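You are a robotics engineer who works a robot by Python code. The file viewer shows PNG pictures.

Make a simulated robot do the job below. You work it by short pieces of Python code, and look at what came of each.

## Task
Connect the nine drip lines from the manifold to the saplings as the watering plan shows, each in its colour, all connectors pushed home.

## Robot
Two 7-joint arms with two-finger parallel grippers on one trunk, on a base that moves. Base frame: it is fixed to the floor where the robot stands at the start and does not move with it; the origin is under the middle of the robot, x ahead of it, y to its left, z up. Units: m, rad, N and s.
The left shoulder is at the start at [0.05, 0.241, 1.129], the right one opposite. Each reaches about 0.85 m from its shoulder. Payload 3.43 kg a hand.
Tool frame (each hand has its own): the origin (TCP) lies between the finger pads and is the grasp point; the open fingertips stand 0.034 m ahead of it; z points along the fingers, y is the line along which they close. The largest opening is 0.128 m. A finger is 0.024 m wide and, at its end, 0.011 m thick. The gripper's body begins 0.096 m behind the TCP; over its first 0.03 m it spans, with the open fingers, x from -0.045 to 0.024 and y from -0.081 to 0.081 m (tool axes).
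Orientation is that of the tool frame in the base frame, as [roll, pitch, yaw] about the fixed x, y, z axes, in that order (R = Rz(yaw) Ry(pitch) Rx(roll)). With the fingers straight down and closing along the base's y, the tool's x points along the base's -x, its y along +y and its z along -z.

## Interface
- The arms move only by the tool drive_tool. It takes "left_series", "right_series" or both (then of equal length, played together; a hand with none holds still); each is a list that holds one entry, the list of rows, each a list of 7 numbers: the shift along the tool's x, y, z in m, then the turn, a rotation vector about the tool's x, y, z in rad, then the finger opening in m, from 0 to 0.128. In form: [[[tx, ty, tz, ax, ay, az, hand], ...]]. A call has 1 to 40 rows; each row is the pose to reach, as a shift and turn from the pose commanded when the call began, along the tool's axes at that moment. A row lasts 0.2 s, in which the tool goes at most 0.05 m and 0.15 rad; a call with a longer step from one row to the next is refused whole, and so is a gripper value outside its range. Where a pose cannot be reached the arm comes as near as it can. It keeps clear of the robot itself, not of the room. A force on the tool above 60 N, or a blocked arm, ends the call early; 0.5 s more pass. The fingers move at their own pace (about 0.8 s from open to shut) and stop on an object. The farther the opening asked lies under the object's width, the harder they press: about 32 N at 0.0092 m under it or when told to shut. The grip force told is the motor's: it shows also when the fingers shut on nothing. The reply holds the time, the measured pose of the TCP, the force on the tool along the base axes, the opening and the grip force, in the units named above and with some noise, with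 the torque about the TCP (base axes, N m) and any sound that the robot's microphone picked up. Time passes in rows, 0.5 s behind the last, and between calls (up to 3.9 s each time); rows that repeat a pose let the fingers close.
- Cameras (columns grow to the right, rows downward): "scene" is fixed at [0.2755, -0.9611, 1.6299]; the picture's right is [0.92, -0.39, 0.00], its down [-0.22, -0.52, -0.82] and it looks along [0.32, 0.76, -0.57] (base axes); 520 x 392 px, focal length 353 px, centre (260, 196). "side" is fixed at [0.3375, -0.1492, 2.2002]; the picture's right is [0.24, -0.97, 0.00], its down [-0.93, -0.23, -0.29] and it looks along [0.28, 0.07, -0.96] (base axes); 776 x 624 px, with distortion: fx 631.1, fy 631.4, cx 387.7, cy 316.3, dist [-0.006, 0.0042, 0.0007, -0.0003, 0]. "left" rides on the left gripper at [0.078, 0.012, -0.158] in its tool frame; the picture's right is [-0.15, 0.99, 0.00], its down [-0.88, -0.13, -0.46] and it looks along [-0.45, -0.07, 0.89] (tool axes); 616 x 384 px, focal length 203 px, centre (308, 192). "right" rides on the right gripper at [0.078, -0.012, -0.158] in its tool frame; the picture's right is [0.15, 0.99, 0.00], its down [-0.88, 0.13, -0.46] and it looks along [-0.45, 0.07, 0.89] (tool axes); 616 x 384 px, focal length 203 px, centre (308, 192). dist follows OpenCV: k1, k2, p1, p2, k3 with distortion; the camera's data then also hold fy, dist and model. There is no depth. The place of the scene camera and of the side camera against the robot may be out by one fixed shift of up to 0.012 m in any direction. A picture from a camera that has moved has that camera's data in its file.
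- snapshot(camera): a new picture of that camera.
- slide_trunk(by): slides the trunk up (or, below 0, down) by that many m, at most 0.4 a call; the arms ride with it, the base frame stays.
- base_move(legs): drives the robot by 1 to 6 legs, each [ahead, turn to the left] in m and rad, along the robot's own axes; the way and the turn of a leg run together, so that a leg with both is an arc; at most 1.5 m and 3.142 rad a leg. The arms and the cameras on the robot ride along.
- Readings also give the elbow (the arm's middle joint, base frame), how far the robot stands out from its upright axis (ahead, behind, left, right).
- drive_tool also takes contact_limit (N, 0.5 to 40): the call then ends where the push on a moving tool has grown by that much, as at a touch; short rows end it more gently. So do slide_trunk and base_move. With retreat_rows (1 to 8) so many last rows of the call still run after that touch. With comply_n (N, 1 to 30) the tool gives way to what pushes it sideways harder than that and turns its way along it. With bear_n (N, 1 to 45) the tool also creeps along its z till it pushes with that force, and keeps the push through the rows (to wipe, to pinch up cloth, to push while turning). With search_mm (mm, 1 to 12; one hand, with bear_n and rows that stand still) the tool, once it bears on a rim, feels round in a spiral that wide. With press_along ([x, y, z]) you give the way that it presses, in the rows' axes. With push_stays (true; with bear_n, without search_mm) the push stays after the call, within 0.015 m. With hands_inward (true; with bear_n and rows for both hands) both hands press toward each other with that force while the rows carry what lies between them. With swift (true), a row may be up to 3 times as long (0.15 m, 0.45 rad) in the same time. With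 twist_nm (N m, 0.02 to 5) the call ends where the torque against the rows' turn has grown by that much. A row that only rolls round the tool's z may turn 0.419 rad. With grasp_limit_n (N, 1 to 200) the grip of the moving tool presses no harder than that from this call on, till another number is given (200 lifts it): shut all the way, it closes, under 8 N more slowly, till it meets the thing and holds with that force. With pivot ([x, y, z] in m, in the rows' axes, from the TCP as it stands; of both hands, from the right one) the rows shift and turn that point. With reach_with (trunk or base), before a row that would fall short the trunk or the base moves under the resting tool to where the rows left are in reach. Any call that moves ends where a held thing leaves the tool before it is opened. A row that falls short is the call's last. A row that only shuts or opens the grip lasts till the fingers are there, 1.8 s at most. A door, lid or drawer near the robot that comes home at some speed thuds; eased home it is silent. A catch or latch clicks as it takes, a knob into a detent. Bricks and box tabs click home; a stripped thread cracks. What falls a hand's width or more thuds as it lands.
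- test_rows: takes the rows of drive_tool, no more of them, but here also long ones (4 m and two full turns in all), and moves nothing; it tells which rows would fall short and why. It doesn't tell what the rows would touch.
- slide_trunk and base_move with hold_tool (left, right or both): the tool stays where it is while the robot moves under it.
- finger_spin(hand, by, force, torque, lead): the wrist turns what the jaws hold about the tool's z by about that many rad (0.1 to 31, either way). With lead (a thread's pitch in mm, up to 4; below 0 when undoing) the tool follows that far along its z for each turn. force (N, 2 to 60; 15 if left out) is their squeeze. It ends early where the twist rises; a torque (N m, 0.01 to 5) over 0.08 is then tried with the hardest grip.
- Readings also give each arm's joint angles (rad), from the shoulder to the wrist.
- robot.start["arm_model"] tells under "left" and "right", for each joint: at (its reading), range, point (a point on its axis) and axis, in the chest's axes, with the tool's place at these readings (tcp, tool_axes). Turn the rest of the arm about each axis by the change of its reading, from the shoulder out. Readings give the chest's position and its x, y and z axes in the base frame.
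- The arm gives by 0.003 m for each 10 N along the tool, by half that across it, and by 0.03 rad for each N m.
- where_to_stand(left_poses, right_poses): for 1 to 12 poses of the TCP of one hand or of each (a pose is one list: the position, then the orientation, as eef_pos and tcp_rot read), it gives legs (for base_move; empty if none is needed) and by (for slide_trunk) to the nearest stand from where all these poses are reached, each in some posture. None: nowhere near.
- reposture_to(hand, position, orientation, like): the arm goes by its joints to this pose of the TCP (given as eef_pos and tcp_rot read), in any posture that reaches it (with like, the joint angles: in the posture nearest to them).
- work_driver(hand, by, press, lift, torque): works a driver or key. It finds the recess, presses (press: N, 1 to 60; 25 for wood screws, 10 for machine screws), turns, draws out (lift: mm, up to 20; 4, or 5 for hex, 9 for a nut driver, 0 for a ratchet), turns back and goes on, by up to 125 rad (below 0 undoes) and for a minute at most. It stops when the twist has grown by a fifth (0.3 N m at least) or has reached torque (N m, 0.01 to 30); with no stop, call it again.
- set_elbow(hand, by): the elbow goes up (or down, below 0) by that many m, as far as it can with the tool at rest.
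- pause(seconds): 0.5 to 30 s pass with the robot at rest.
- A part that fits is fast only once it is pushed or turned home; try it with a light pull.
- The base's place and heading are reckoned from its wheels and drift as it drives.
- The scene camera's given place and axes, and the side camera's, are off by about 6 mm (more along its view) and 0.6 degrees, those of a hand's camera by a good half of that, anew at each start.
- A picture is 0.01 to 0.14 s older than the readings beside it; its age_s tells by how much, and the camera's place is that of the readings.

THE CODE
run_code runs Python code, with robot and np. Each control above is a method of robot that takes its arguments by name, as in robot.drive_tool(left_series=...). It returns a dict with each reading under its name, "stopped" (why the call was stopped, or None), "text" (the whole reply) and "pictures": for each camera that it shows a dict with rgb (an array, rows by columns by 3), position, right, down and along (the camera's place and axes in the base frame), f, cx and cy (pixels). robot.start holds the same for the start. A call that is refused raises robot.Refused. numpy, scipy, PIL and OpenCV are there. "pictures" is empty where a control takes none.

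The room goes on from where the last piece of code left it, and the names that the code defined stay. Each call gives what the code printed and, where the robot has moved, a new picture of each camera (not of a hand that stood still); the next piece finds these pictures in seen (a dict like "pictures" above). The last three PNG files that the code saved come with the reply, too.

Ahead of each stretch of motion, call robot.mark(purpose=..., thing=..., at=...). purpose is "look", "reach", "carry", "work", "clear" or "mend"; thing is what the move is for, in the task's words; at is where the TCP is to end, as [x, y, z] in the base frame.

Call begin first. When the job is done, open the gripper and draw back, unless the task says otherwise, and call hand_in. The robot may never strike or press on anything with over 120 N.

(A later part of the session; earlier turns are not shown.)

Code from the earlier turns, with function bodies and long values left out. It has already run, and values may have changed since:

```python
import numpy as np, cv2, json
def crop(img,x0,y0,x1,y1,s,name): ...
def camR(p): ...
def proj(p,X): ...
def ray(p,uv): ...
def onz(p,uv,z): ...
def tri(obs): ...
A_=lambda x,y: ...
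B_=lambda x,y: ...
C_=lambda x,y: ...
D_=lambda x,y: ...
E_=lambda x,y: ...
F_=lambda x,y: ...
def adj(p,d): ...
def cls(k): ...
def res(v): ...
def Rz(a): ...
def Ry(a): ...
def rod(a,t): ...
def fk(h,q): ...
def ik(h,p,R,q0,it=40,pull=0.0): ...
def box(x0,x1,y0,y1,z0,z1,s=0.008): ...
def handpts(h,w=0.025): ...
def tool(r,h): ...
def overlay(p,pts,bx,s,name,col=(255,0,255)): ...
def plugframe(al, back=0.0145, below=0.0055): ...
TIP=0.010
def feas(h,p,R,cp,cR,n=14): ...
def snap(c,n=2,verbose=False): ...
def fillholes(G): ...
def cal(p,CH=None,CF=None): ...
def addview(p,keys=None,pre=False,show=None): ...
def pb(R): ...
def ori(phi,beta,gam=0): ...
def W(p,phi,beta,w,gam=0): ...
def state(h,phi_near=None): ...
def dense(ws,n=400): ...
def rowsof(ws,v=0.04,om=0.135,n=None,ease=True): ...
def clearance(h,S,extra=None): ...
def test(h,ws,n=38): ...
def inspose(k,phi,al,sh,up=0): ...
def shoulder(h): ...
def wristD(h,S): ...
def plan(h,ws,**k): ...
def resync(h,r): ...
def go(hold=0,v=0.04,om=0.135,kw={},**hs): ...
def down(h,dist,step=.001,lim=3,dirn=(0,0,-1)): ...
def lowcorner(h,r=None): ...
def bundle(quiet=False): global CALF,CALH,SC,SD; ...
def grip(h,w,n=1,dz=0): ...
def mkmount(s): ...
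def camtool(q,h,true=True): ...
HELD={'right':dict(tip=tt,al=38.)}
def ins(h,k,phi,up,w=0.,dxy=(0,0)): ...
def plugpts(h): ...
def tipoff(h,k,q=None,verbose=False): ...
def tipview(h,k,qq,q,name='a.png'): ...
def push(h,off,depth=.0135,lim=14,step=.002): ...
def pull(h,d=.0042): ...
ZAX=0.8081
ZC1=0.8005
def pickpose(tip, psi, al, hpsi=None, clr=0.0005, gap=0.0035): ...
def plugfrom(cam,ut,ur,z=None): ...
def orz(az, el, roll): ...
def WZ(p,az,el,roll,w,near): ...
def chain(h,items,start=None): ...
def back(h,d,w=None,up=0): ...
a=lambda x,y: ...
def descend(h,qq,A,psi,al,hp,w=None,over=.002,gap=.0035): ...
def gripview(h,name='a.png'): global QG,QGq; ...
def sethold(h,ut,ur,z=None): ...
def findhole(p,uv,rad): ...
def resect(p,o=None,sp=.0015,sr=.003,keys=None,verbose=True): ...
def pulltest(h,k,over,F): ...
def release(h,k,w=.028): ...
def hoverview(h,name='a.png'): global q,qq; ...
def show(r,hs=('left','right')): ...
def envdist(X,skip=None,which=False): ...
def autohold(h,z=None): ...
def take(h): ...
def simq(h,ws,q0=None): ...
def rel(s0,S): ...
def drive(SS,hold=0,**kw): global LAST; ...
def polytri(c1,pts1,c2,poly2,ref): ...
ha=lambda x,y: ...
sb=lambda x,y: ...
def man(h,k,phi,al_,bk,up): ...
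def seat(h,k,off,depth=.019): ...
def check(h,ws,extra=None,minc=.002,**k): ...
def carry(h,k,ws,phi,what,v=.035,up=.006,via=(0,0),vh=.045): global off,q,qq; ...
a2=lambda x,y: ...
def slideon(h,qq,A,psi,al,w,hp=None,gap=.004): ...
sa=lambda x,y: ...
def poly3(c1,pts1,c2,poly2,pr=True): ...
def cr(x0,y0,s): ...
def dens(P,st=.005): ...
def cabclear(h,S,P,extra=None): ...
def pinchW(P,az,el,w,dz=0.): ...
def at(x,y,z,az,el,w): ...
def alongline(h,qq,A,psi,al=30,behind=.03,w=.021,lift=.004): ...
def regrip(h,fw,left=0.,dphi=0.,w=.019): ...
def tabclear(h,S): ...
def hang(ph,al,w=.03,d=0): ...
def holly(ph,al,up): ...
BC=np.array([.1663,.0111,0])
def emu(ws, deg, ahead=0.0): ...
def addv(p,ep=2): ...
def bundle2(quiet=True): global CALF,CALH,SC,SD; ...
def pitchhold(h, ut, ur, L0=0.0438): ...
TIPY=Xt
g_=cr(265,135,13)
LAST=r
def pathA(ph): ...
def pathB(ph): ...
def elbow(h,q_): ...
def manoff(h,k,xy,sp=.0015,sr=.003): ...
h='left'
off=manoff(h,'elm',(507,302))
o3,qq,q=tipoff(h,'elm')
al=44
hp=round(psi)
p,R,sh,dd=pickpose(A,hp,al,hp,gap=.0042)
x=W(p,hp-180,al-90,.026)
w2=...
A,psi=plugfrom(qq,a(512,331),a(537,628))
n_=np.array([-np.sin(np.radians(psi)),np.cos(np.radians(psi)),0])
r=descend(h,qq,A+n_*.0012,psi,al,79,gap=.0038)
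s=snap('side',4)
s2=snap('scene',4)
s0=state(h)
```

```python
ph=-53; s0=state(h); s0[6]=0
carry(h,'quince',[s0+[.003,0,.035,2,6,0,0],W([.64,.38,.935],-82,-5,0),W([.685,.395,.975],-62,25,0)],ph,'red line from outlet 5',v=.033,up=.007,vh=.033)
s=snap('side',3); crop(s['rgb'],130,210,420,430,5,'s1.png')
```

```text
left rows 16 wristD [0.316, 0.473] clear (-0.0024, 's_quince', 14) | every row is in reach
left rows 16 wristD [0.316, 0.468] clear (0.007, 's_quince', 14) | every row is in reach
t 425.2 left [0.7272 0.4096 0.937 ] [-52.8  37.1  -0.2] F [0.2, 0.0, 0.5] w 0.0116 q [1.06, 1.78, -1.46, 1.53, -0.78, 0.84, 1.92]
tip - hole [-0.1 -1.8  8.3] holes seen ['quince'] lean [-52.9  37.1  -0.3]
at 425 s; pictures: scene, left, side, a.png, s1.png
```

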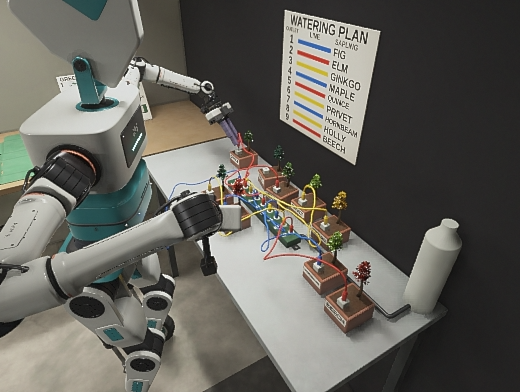

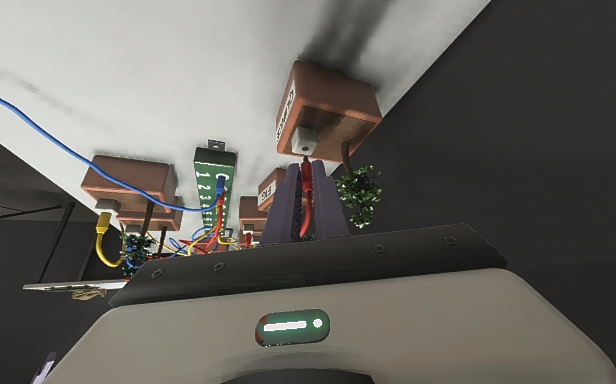

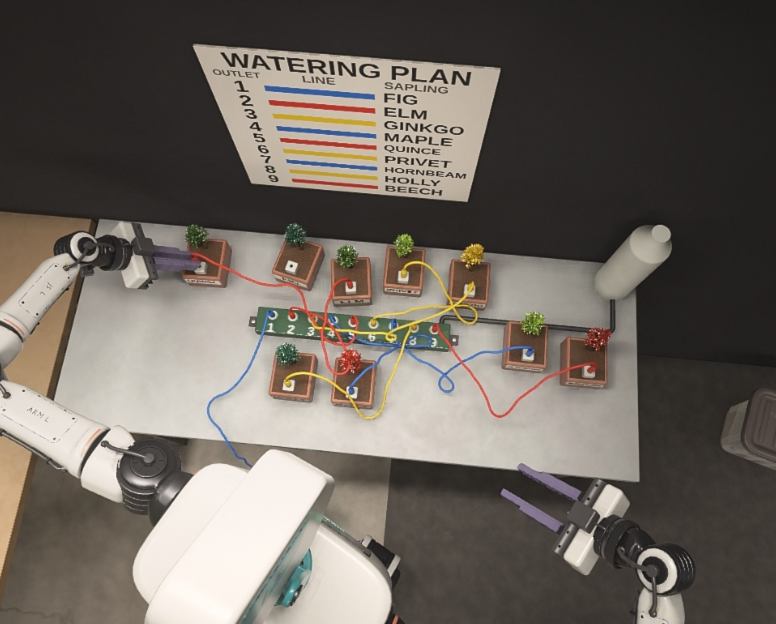

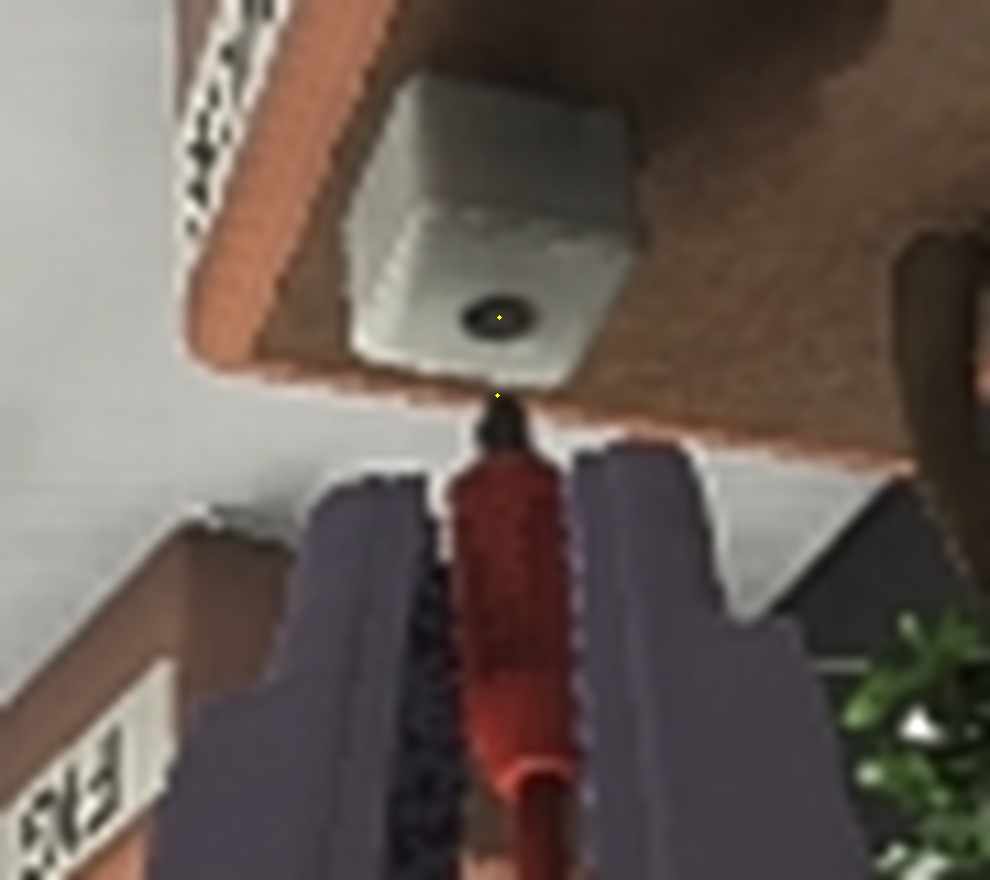

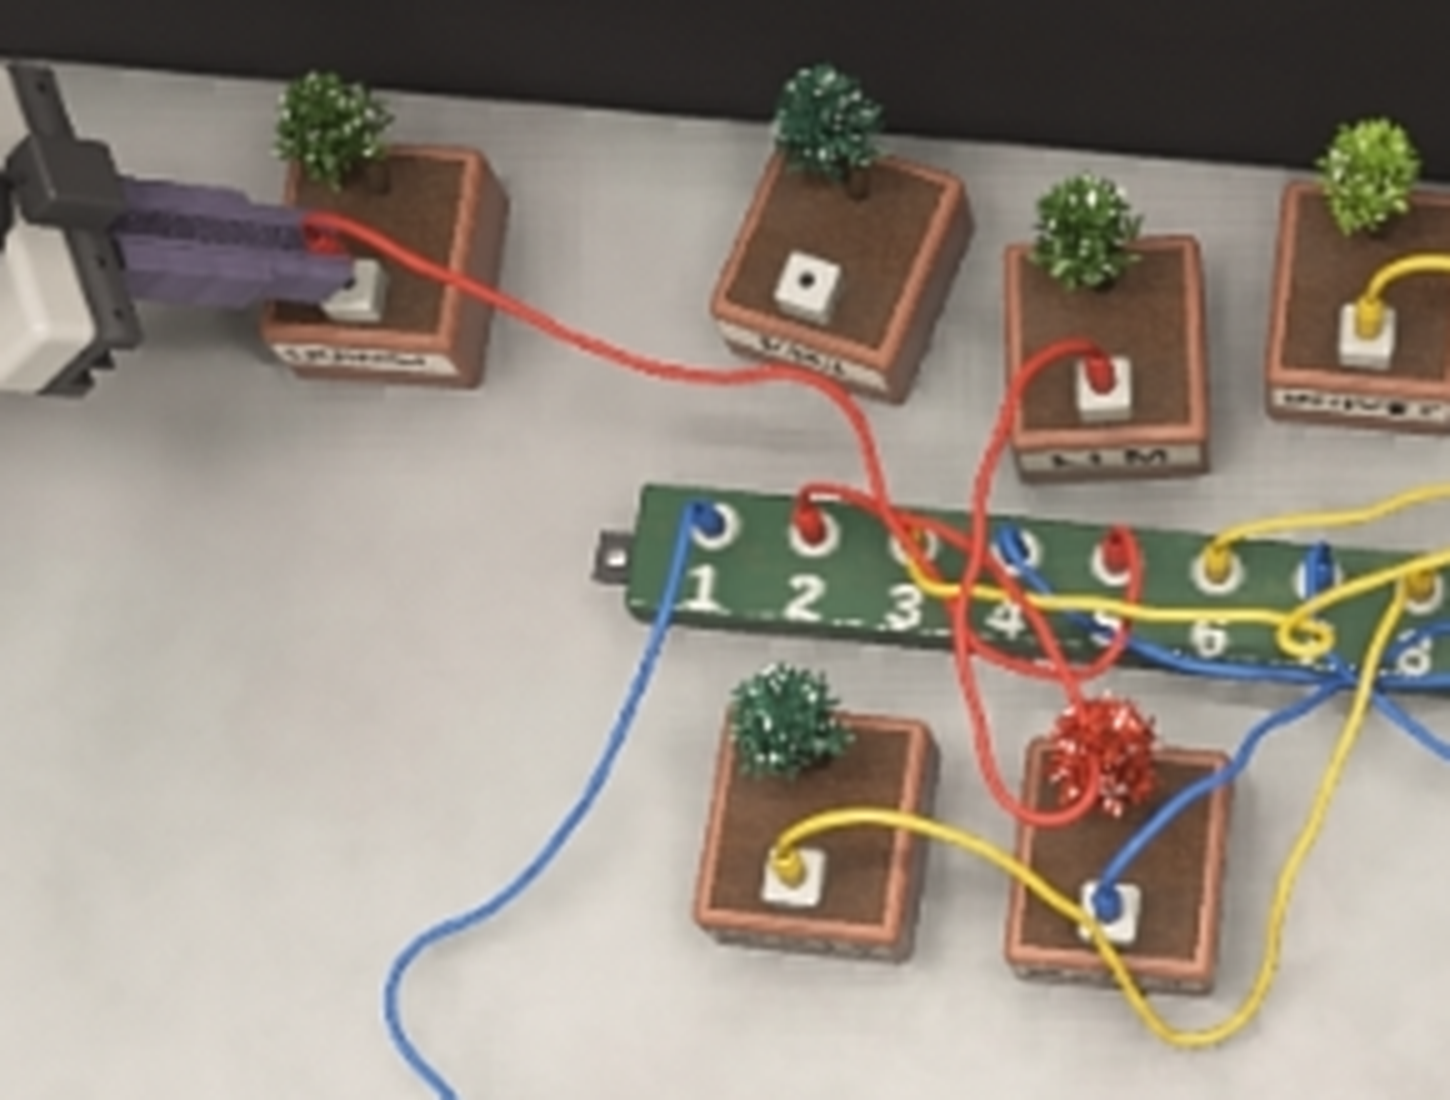

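```python
ok=seat(h,'quince',off)
```

```text
t 428.0 left [0.7261 0.4127 0.9183] [-52.9  37.9   0.1] F [-0.9, 0.6, 13.9] w 0.0116 q [1.04, 1.76, -1.52, 1.5, -0.71, 0.79, 1.84]
   {'heard': 'snap'}
tip - hole [  0.1   0.4 -11.6] holes seen [] lean [-53.   37.9   0. ]
t 428.9 left [0.7265 0.4123 0.9185] [-52.7  37.2  -0.2] F [1.86, -1.06, -1.4] w 0.0116 q [1.04, 1.76, -1.5, 1.51, -0.73, 0.8, 1.86]
tip - hole [  1.8   1.3 -10.5] holes seen [] lean [-52.8  37.3  -0.2]
t 429.8 left [0.7259 0.4127 0.9187] [-52.9  37.1  -0.3] F [2.14, -1.12, -3.73] w 0.0116 q [1.03, 1.76, -1.5, 1.51, -0.74, 0.8, 1.87]
tip - hole [-1.   0.5 -9.6] holes seen [] lean [-52.9  37.1  -0.3]
heard snap holds True
at 430 s; pictures: scene, left, side
```

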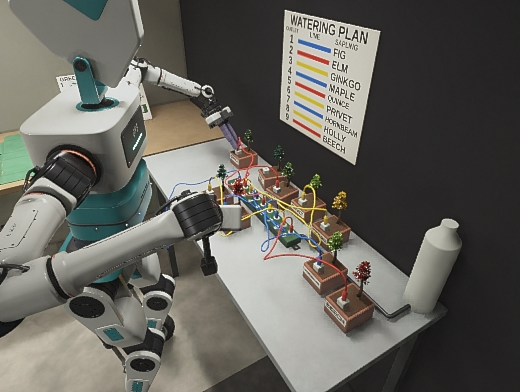

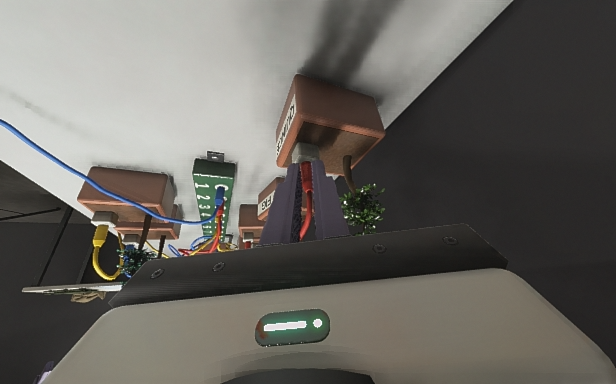

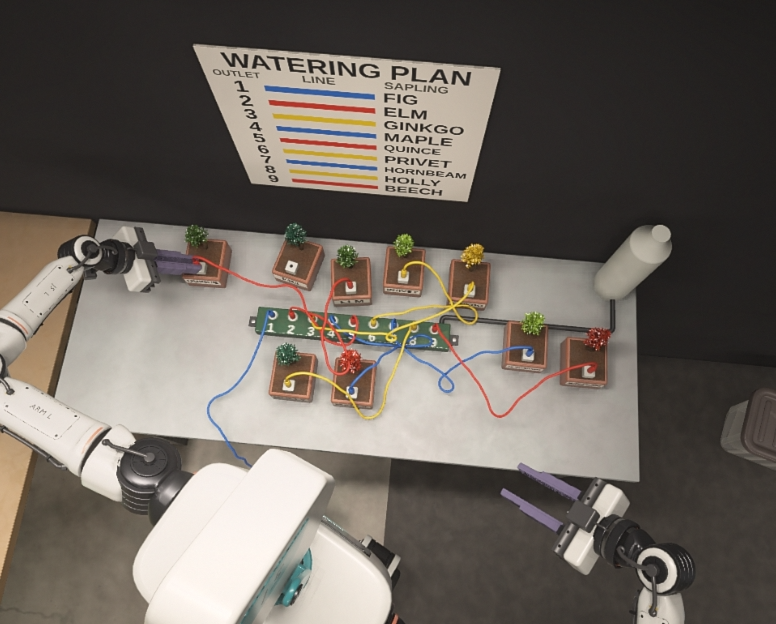

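```python
SKIP=None
print(BC,TIPY); print({k:v for k,v in LAST.items() if k not in('pictures','text')})
for cam in('right','left'):
    s=snap(cam,2); crop(s['rgb'],0,0,616,384,2.4,cam+'.png')
s=snap('side',3); crop(s['rgb'],170,380,330,500,8,'s1.png')
```

```text
[0.1663 0.0111 0.    ] [0.3324 0.2019 0.5855]
{'stopped': None, 'time_s': 429.8, 'left_eef_pos': [0.7259, 0.4127, 0.9187], 'left_tcp_rot': [-3.136, 0.647, 2.219], 'left_contact_force': [1.4, -0.9, -5.3], 'left_mean force': [2.14, -1.12, -3.73], 'left_ft_torque': [0.07, -0.03, 0.02], 'left_gripper_width': 0.0116, 'left_finger_force': 32.3, 'left_joint angles': [1.035, 1.763, -1.501, 1.508, -0.738, 0.799, 1.869], 'left_elbow': [0.3706, 0.5232, 1.2343], 'right_eef_pos': [0.4199, -0.3582, 1.1311], 'right_tcp_rot': [-3.14, 0.875, -1.955], 'right_contact_force': [0.6, 0.6, 0.0], 'right_mean force': [-0.02, -0.4, 0.38], 'right_ft_torque': [0.0, -0.02, 0.02], 'right_gripper_width': 0.0395, 'right_finger_force': 0.0, 'right_joint angles': [2.299, 1.517, -2.094, 1.955, -0.684, 1.333, 2.021], 'right_elbow': [0.0546, -0.5306, 1.2305], "left joints allow a turn about the tool's z of": [4.887, -1.222], 'trunk travel left (down, up)': [-0.381, 0.02], 'robot x, y, heading': [0.1674, 0.0132, -0.347], 'stands out': [0.428, 0.28, 0.701, 0.609], 'chest position': [0.1665, 0.0119, 1.2133], 'chest axes': [[0.9405, -0.3398, -0.0005], [0.3398, 0.9405, -0.0004], [0.0006, 0.0002, 1.0]]}
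at 430 s; pictures: right.png, left.png, s1.png
```

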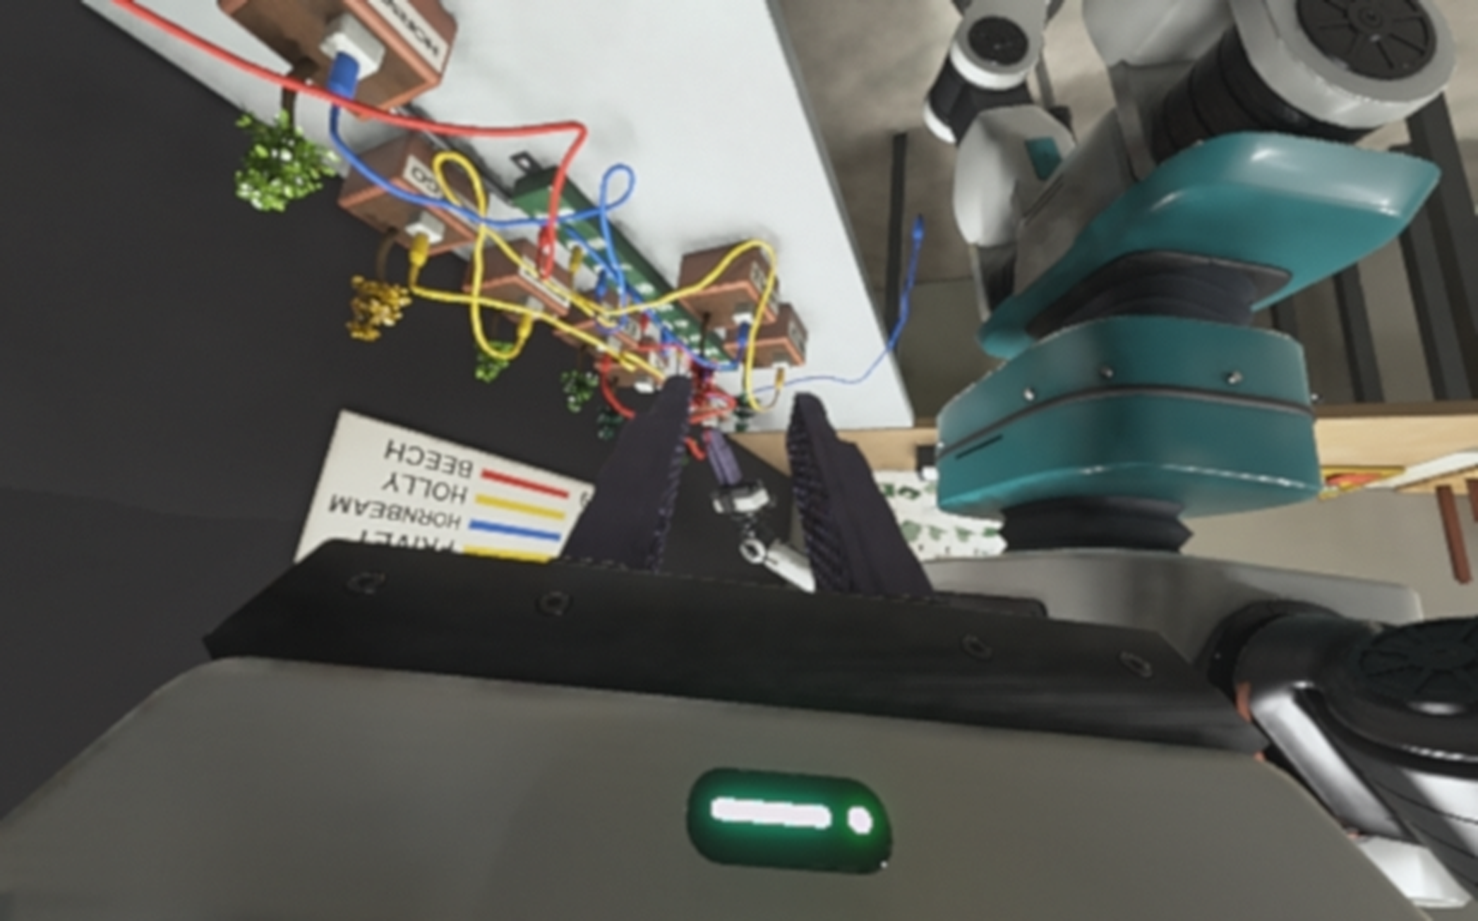

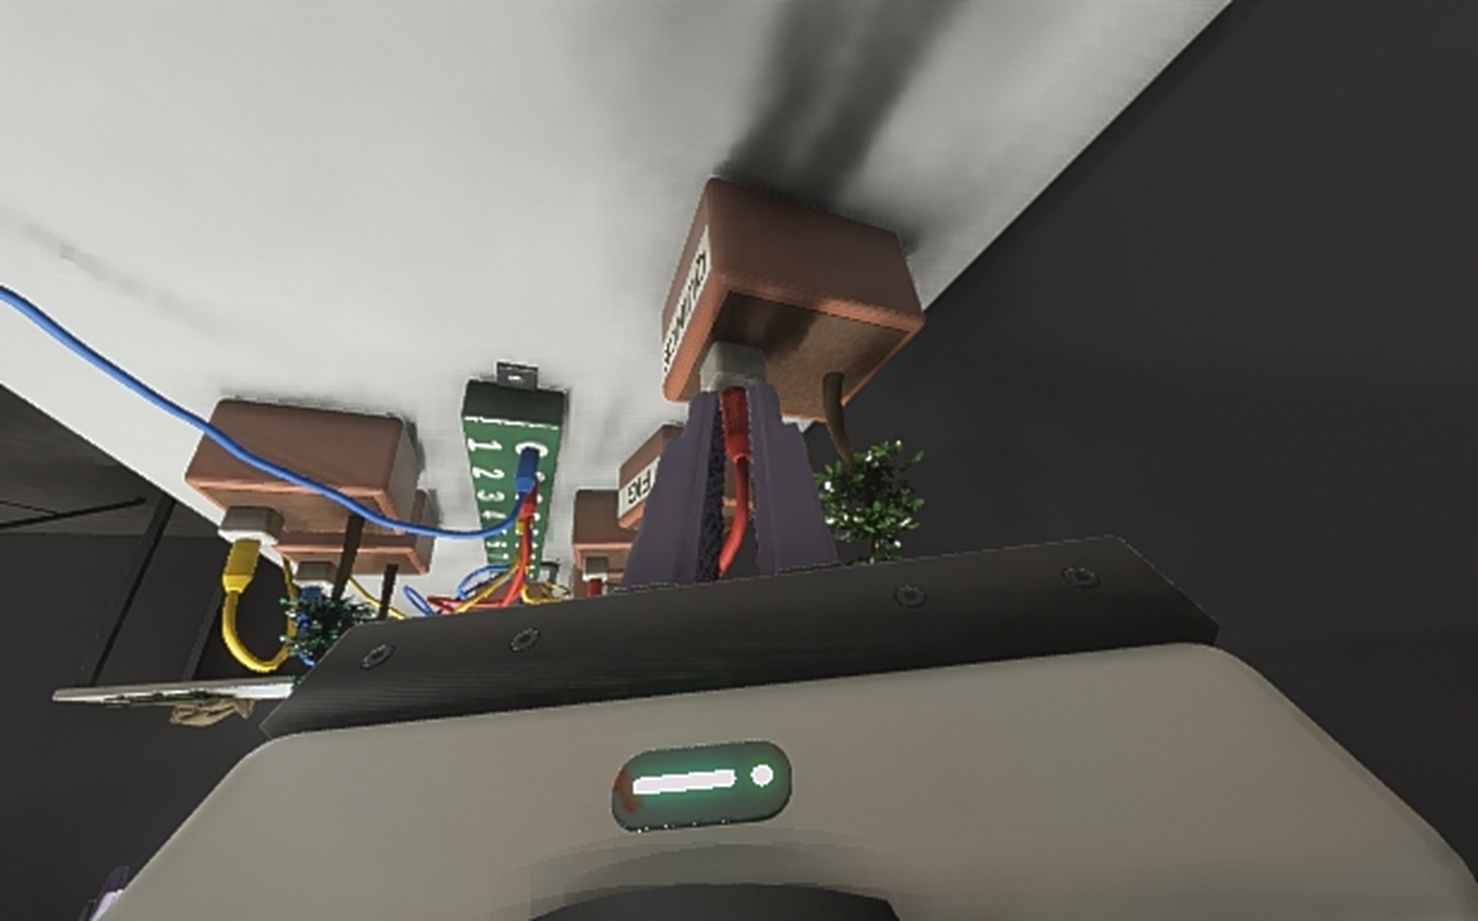

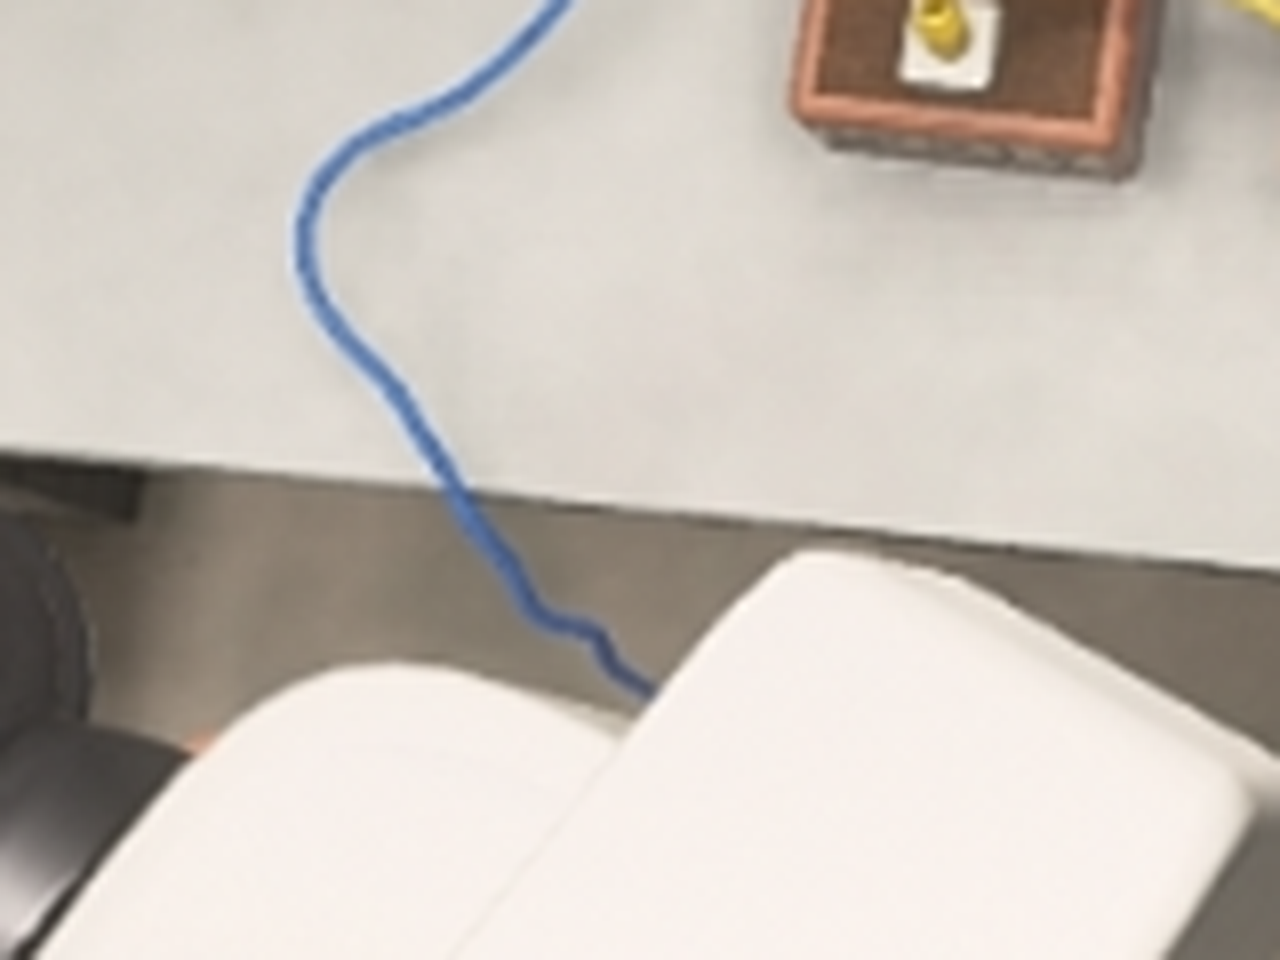

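```python
BC=np.array([.1674,.0132,0])
qr=snap('right',4); crop(qr['rgb'],350,70,420,170,10,'right.png')
def tst(ws):
    S=plan(h,ws); T=S if len(S)<=40 else S[np.round(np.linspace(0,len(S)-1,40)).astype(int)]
    return robot.test_rows(left_series=[rel(state(h),T)])['text'][:170]
for deg in(30,40,50):
  for al,ph in((30,-55),(35,-50),(35,-35)):
    sh,dd=plugframe(al,0.024*np.sin(np.radians(al))+.004,ZAX-ZC1); HELD['x']=dict(tip=sh+dd*TIP,al=al)
    g0=hang(ph,al); g1=hang(ph,al,d=.06)
    a0=chain(h,[back(h,.05,.03),W([.60,.46,1.0],-55,35,.03)])
    ws=a0+chain(h,emu([W([.42,.42,.93],-60,30,.03),W([.29,.32,.80],ph,al,.03),g1,g0],deg),a0[-1])
    Q=simq(h,ws); print(deg,al,ph,'tab',tabclear(h,[g0,g1]),'D',[float(v) for v in wristD(h,plan(h,ws))],np.round(Q[-1],2),tst(ws))
    ws2=a0+chain(h,emu([ins('x','fig',-55,.04),ins('x','fig',-55,-.018)],deg),a0[-1]); Q=simq(h,ws2); print('     fig',[float(v) for v in wristD(h,plan(h,ws2))],np.round(Q[-1],2),tst(ws2))
```

```text
30 30 -55 tab 0.016 D [0.26, 0.471] [-0.48  0.82 -0.63  1.9  -2.54  0.56  2.59  0.  ] every row is in reach
     fig [0.358, 0.547] [ 1.14  0.37 -1.04  1.06 -1.8   1.23  2.52  0.  ] every row is in reach
30 35 -50 tab 0.028 D [0.269, 0.471] [-0.54  0.81 -0.6   1.87 -2.48  0.39  2.57  0.  ] every row is in reach
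     fig [0.359, 0.54] [ 1.11  0.43 -1.06  1.11 -1.72  1.14  2.49  0.  ] every row is in reach
30 35 -35 tab 0.05 D [0.253, 0.471] [ 0.6   0.9  -2.23  1.9  -0.77 -0.77  1.72  0.  ] left hand would fall short: row 21, 22, 23 (row 21: the arm would meet the robot's body; short by 0.026 m and 0.0 rad; no clear posture reaches the last pose from here; i
     fig [0.359, 0.54] [ 1.11  0.43 -1.06  1.11 -1.72  1.14  2.49  0.  ] every row is in reach
40 30 -55 tab 0.016 D [0.276, 0.471] [ 0.12  0.92 -1.28  1.86 -2.57  0.5   2.87  0.  ] every row is in reach
     fig [0.342, 0.589] [ 1.24  0.03 -1.08  0.68 -1.77  1.22  2.32  0.  ] every row is in reach
40 35 -50 tab 0.028 D [0.281, 0.471] [-0.1   0.9  -1.06  1.83 -2.51  0.4   2.74  0.  ] every row is in reach
     fig [0.343, 0.582] [ 1.21  0.1  -1.09  0.76 -1.69  1.15  2.3   0.  ] every row is in reach
40 35 -35 tab 0.05 D [0.262, 0.471] [-0.58  0.56 -0.46  1.87 -2.6   0.55  2.54  0.  ] left hand would fall short: row 23, 24, 25 (row 23: the arm would meet the robot's body; short by 0.025 m and 0.0 rad; no clear posture reaches the last pose from here; i
     fig [0.343, 0.582] [ 1.21  0.1  -1.09  0.76 -1.69  1.15  2.3   0.  ] every row is in reach
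50 30 -55 tab 0.016 D [0.301, 0.471] [ 0.27  0.81 -1.35  1.79 -2.37  0.61  2.63  0.  ] every row is in reach
     fig [0.322, 0.63] [ 1.3  -0.27 -1.1   0.33 -1.74  1.2   2.13  0.03] left hand would fall short: row 26, 27, 28 (row 26: the arm is stretched; short by 0.029 m and 0.017 rad; no clear posture reaches the last pose from here; it does with t
50 35 -50 tab 0.028 D [0.304, 0.471] [ 0.2   0.84 -1.31  1.77 -2.35  0.46  2.62  0.  ] every row is in reach
     fig [0.324, 0.623] [ 1.36 -0.38 -1.05  0.03 -1.6   1.15  1.9   0.02] left hand would fall short: row 26, 27, 28 (row 26: the arm would meet the robot's body; short by 0.012 m and 0.0 rad; no clear posture reaches the last pose from here; i
50 35 -35 tab 0.05 D [0.281, 0.471] [-0.27  0.68 -0.79  1.83 -2.6   0.57  2.68  0.  ] every row is in reach
     fig [0.324, 0.623] [ 1.36 -0.38 -1.05  0.03 -1.6   1.15  1.9   0.02] left hand would fall short: row 26, 27, 28 (row 26: the arm would meet the robot's body; short by 0.012 m and 0.0 rad; no clear posture reaches the last pose from here; i
at 430 s; pictures: scene, side, right.png
```

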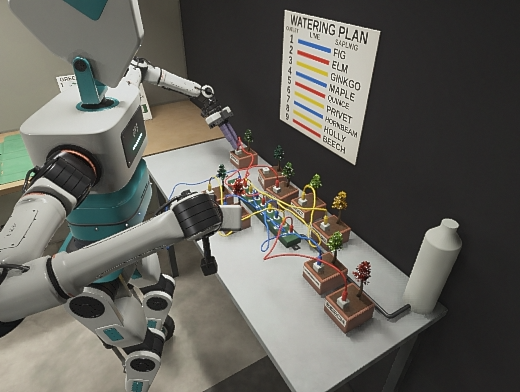

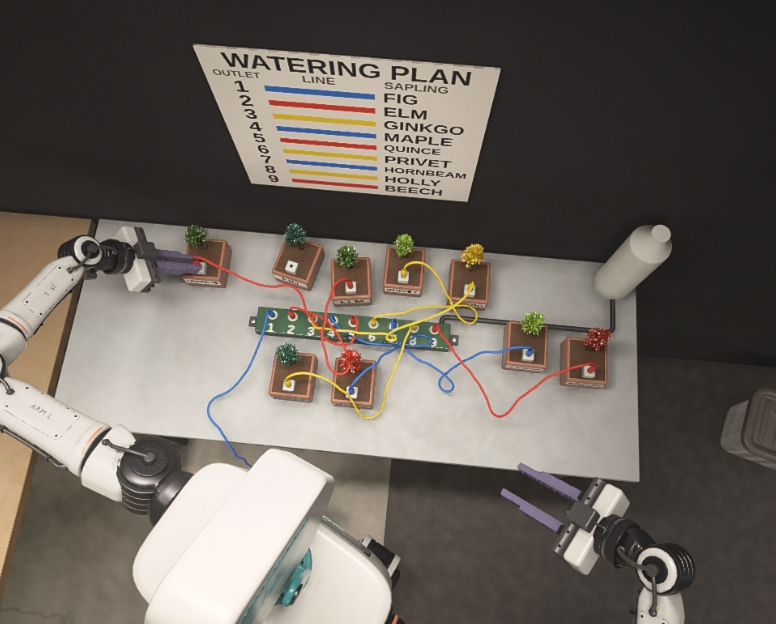

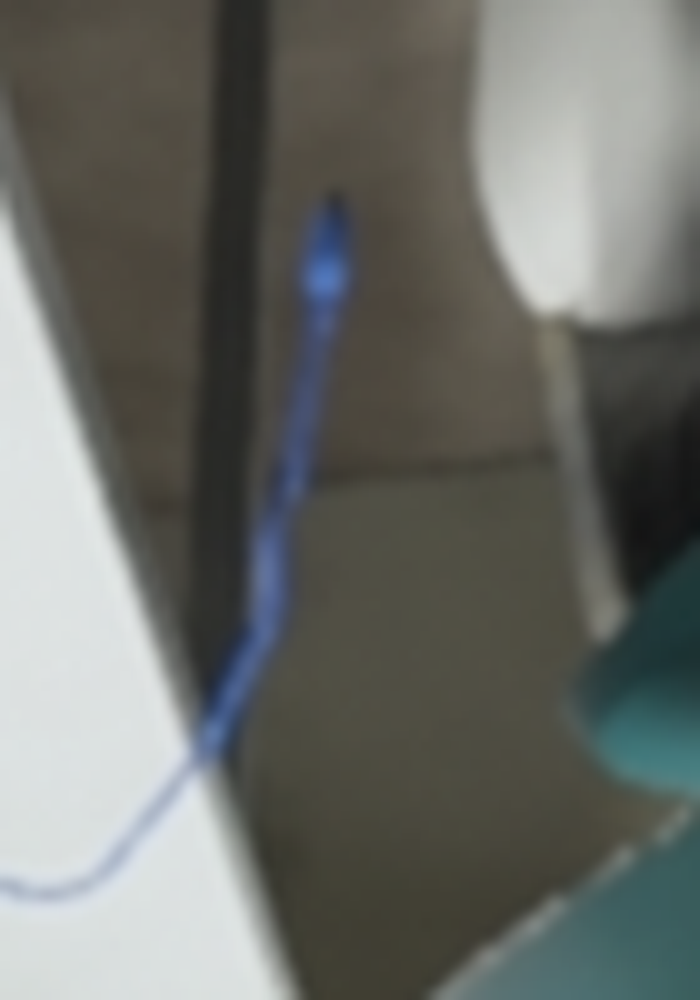

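```python
qr0=qr
SKIP='quince'
ws=chain(h,[back(h,.045,.026),W([.64,.41,1.0],-68,35,.03),W([.545,.315,1.0],-88,35,.032)])
ok=check(h,ws)
al,ph=35,-52
ws2=ws+chain(h,emu([W([.255,.33,.84],ph,al,.032),hang(ph,al,d=.08),hang(ph,al)],37),ws[-1]); print(tst(ws2),wristD(h,plan(h,ws2)),np.round(simq(h,ws2)[-1],2))
if ok:
    release(h,'quince',w=.024)
    r=go(left=ws); SKIP=None
    robot.mark(purpose='reach',thing='hanging free connector of blue line from outlet 1',at=hang(ph,al)[:3].tolist())
    r=robot.base_move(legs=[[0,float(np.radians(37))]]); LAST=r; resync('left',r); resync('right',r); show(r); print(r['robot x, y, heading'])
    s=snap('side',3); crop(s['rgb'],120,370,360,560,6,'s1.png')
    ql=snap('left',3); crop(ql['rgb'],0,0,616,384,2.4,'left.png')
    qr=snap('right',3); crop(qr['rgb'],0,0,616,384,2.4,'right.png')
```

```text
left rows 9 wristD [0.335, 0.473] clear (0.0235, 'c_quince', 0) | every row is in reach
left hand would fall short: row 16, 17, 18, 19, 20, 21 (row 16: joint 3, 7 at its end (1 is at the shoulder); short by 0.017 m and 0.0 rad; another posture of the arm rea (np.float64(0.249), np.float64(0.473)) [-0.31  0.85 -0.8   1.84 -2.38  0.46  2.49  0.  ]
released 0.0235 [-0.2, -0.9, -0.2] None
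t 433.4 left [0.5449 0.3155 1.0021] [-87.9  35.   -0.3] F [-0.1, 0.3, 1.3] w 0.0316 q [1.09, 2.14, -1.38, 2.1, -0.82, 1.12, 1.68]
t 440.4 left [0.2886 0.4827 1.001 ] [-51.1  35.1  -0.2] F [0.1, -0.6, 0.6] w 0.0316 q [1.09, 2.14, -1.38, 2.1, -0.82, 1.12, 1.68]
t 440.4 right [ 0.5916 -0.1312  1.1309] [104.7  50.1  -0.1] F [0.3, -0.4, -0.4] w 0.0395 q [2.3, 1.52, -2.09, 1.96, -0.68, 1.33, 2.02]
[0.166, 0.0167, 0.295]
at 440 s; pictures: scene, right, left, side, s1.png, left.png, right.png
```

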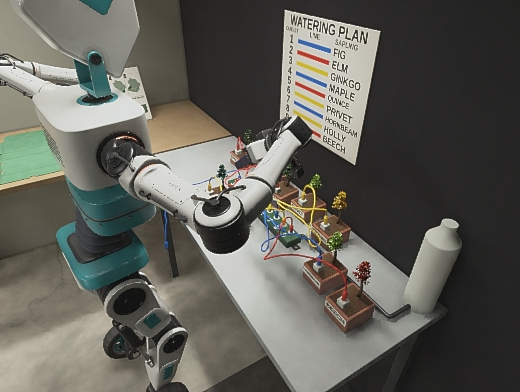

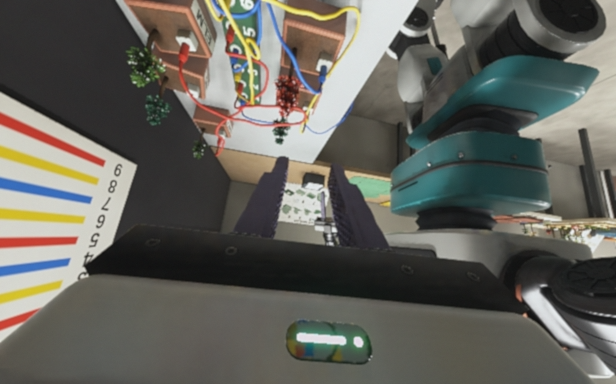

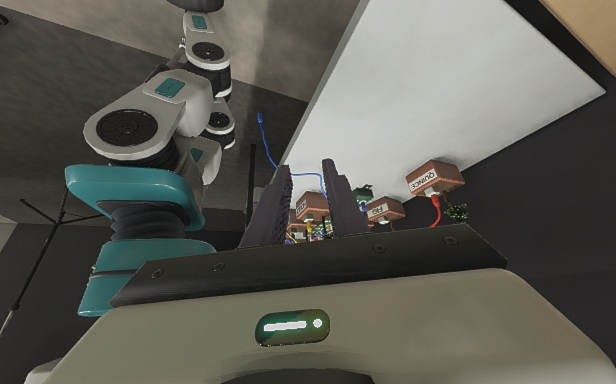

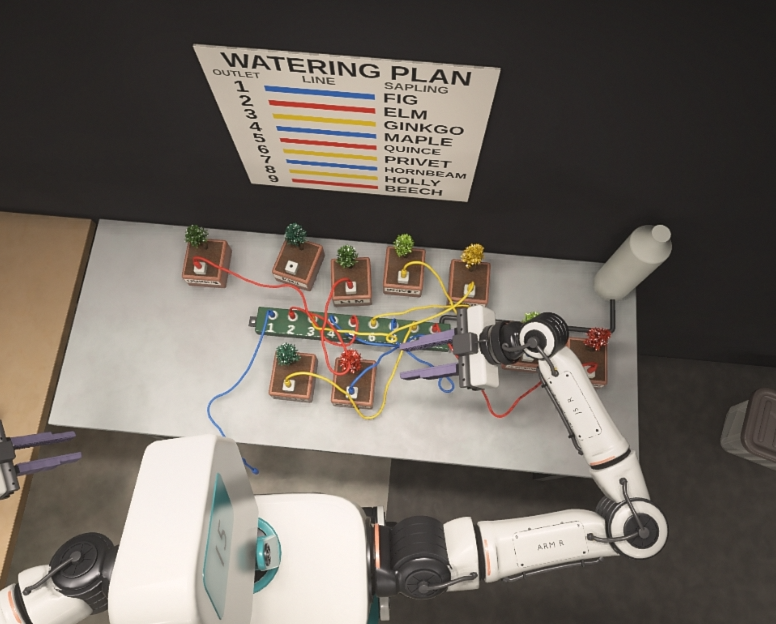

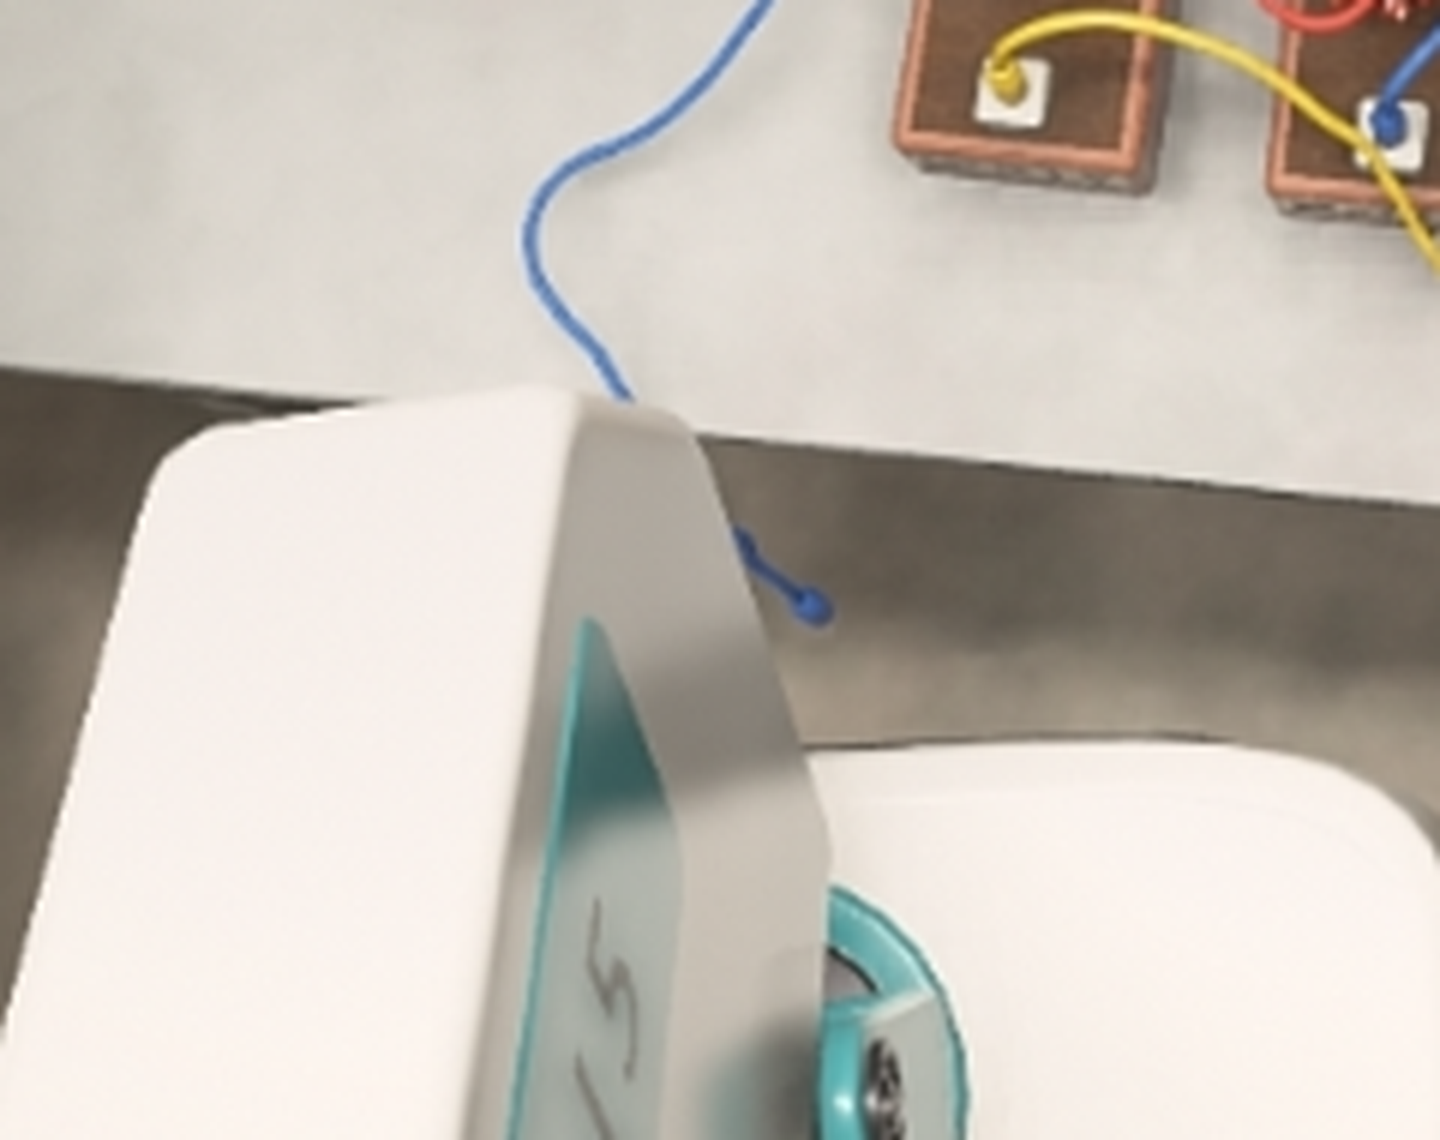

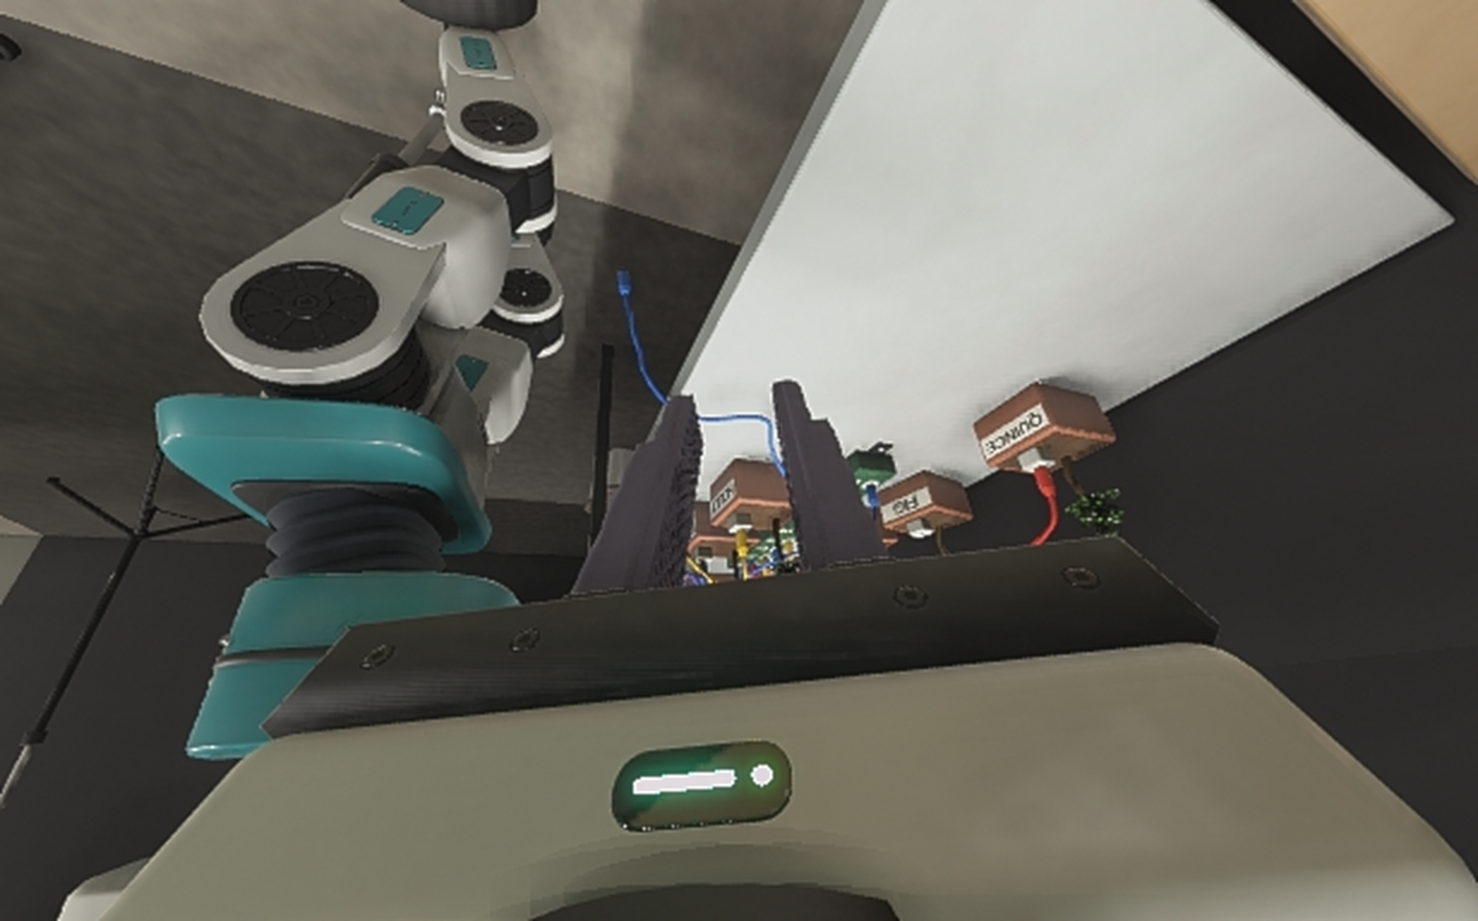

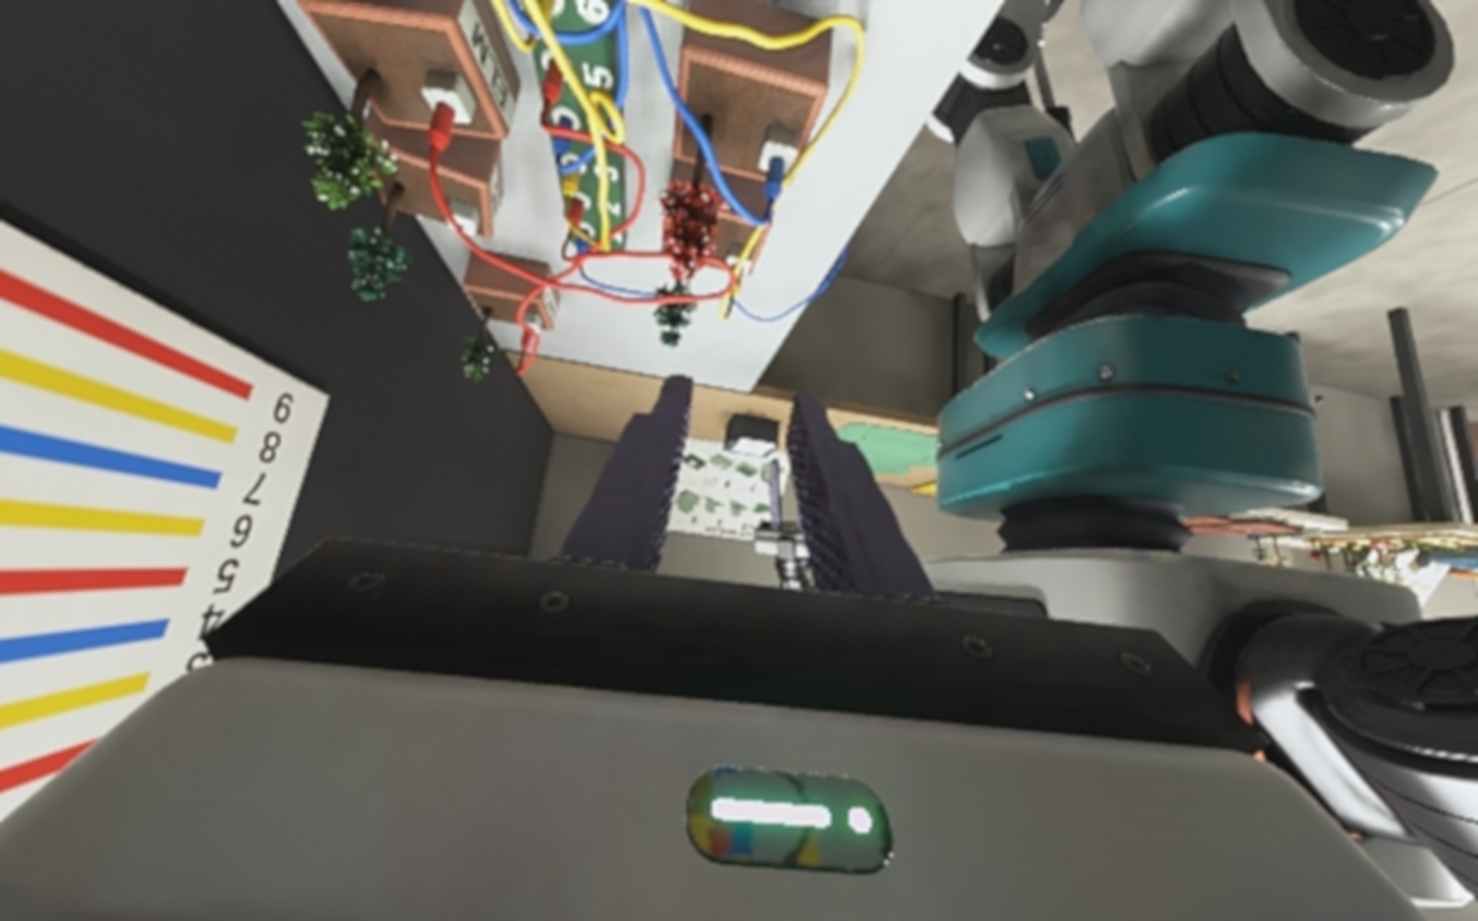

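```python
sS=snap('side',5); crop(sS['rgb'],235,450,275,490,20,'s1.png')
sC=snap('scene',5); crop(sC['rgb'],150,195,190,265,14,'s2.png')
ql=snap('left',5); crop(ql['rgb'],240,100,300,180,13,'left.png')
```

```text
at 440 s; pictures: s1.png, s2.png, left.png
```

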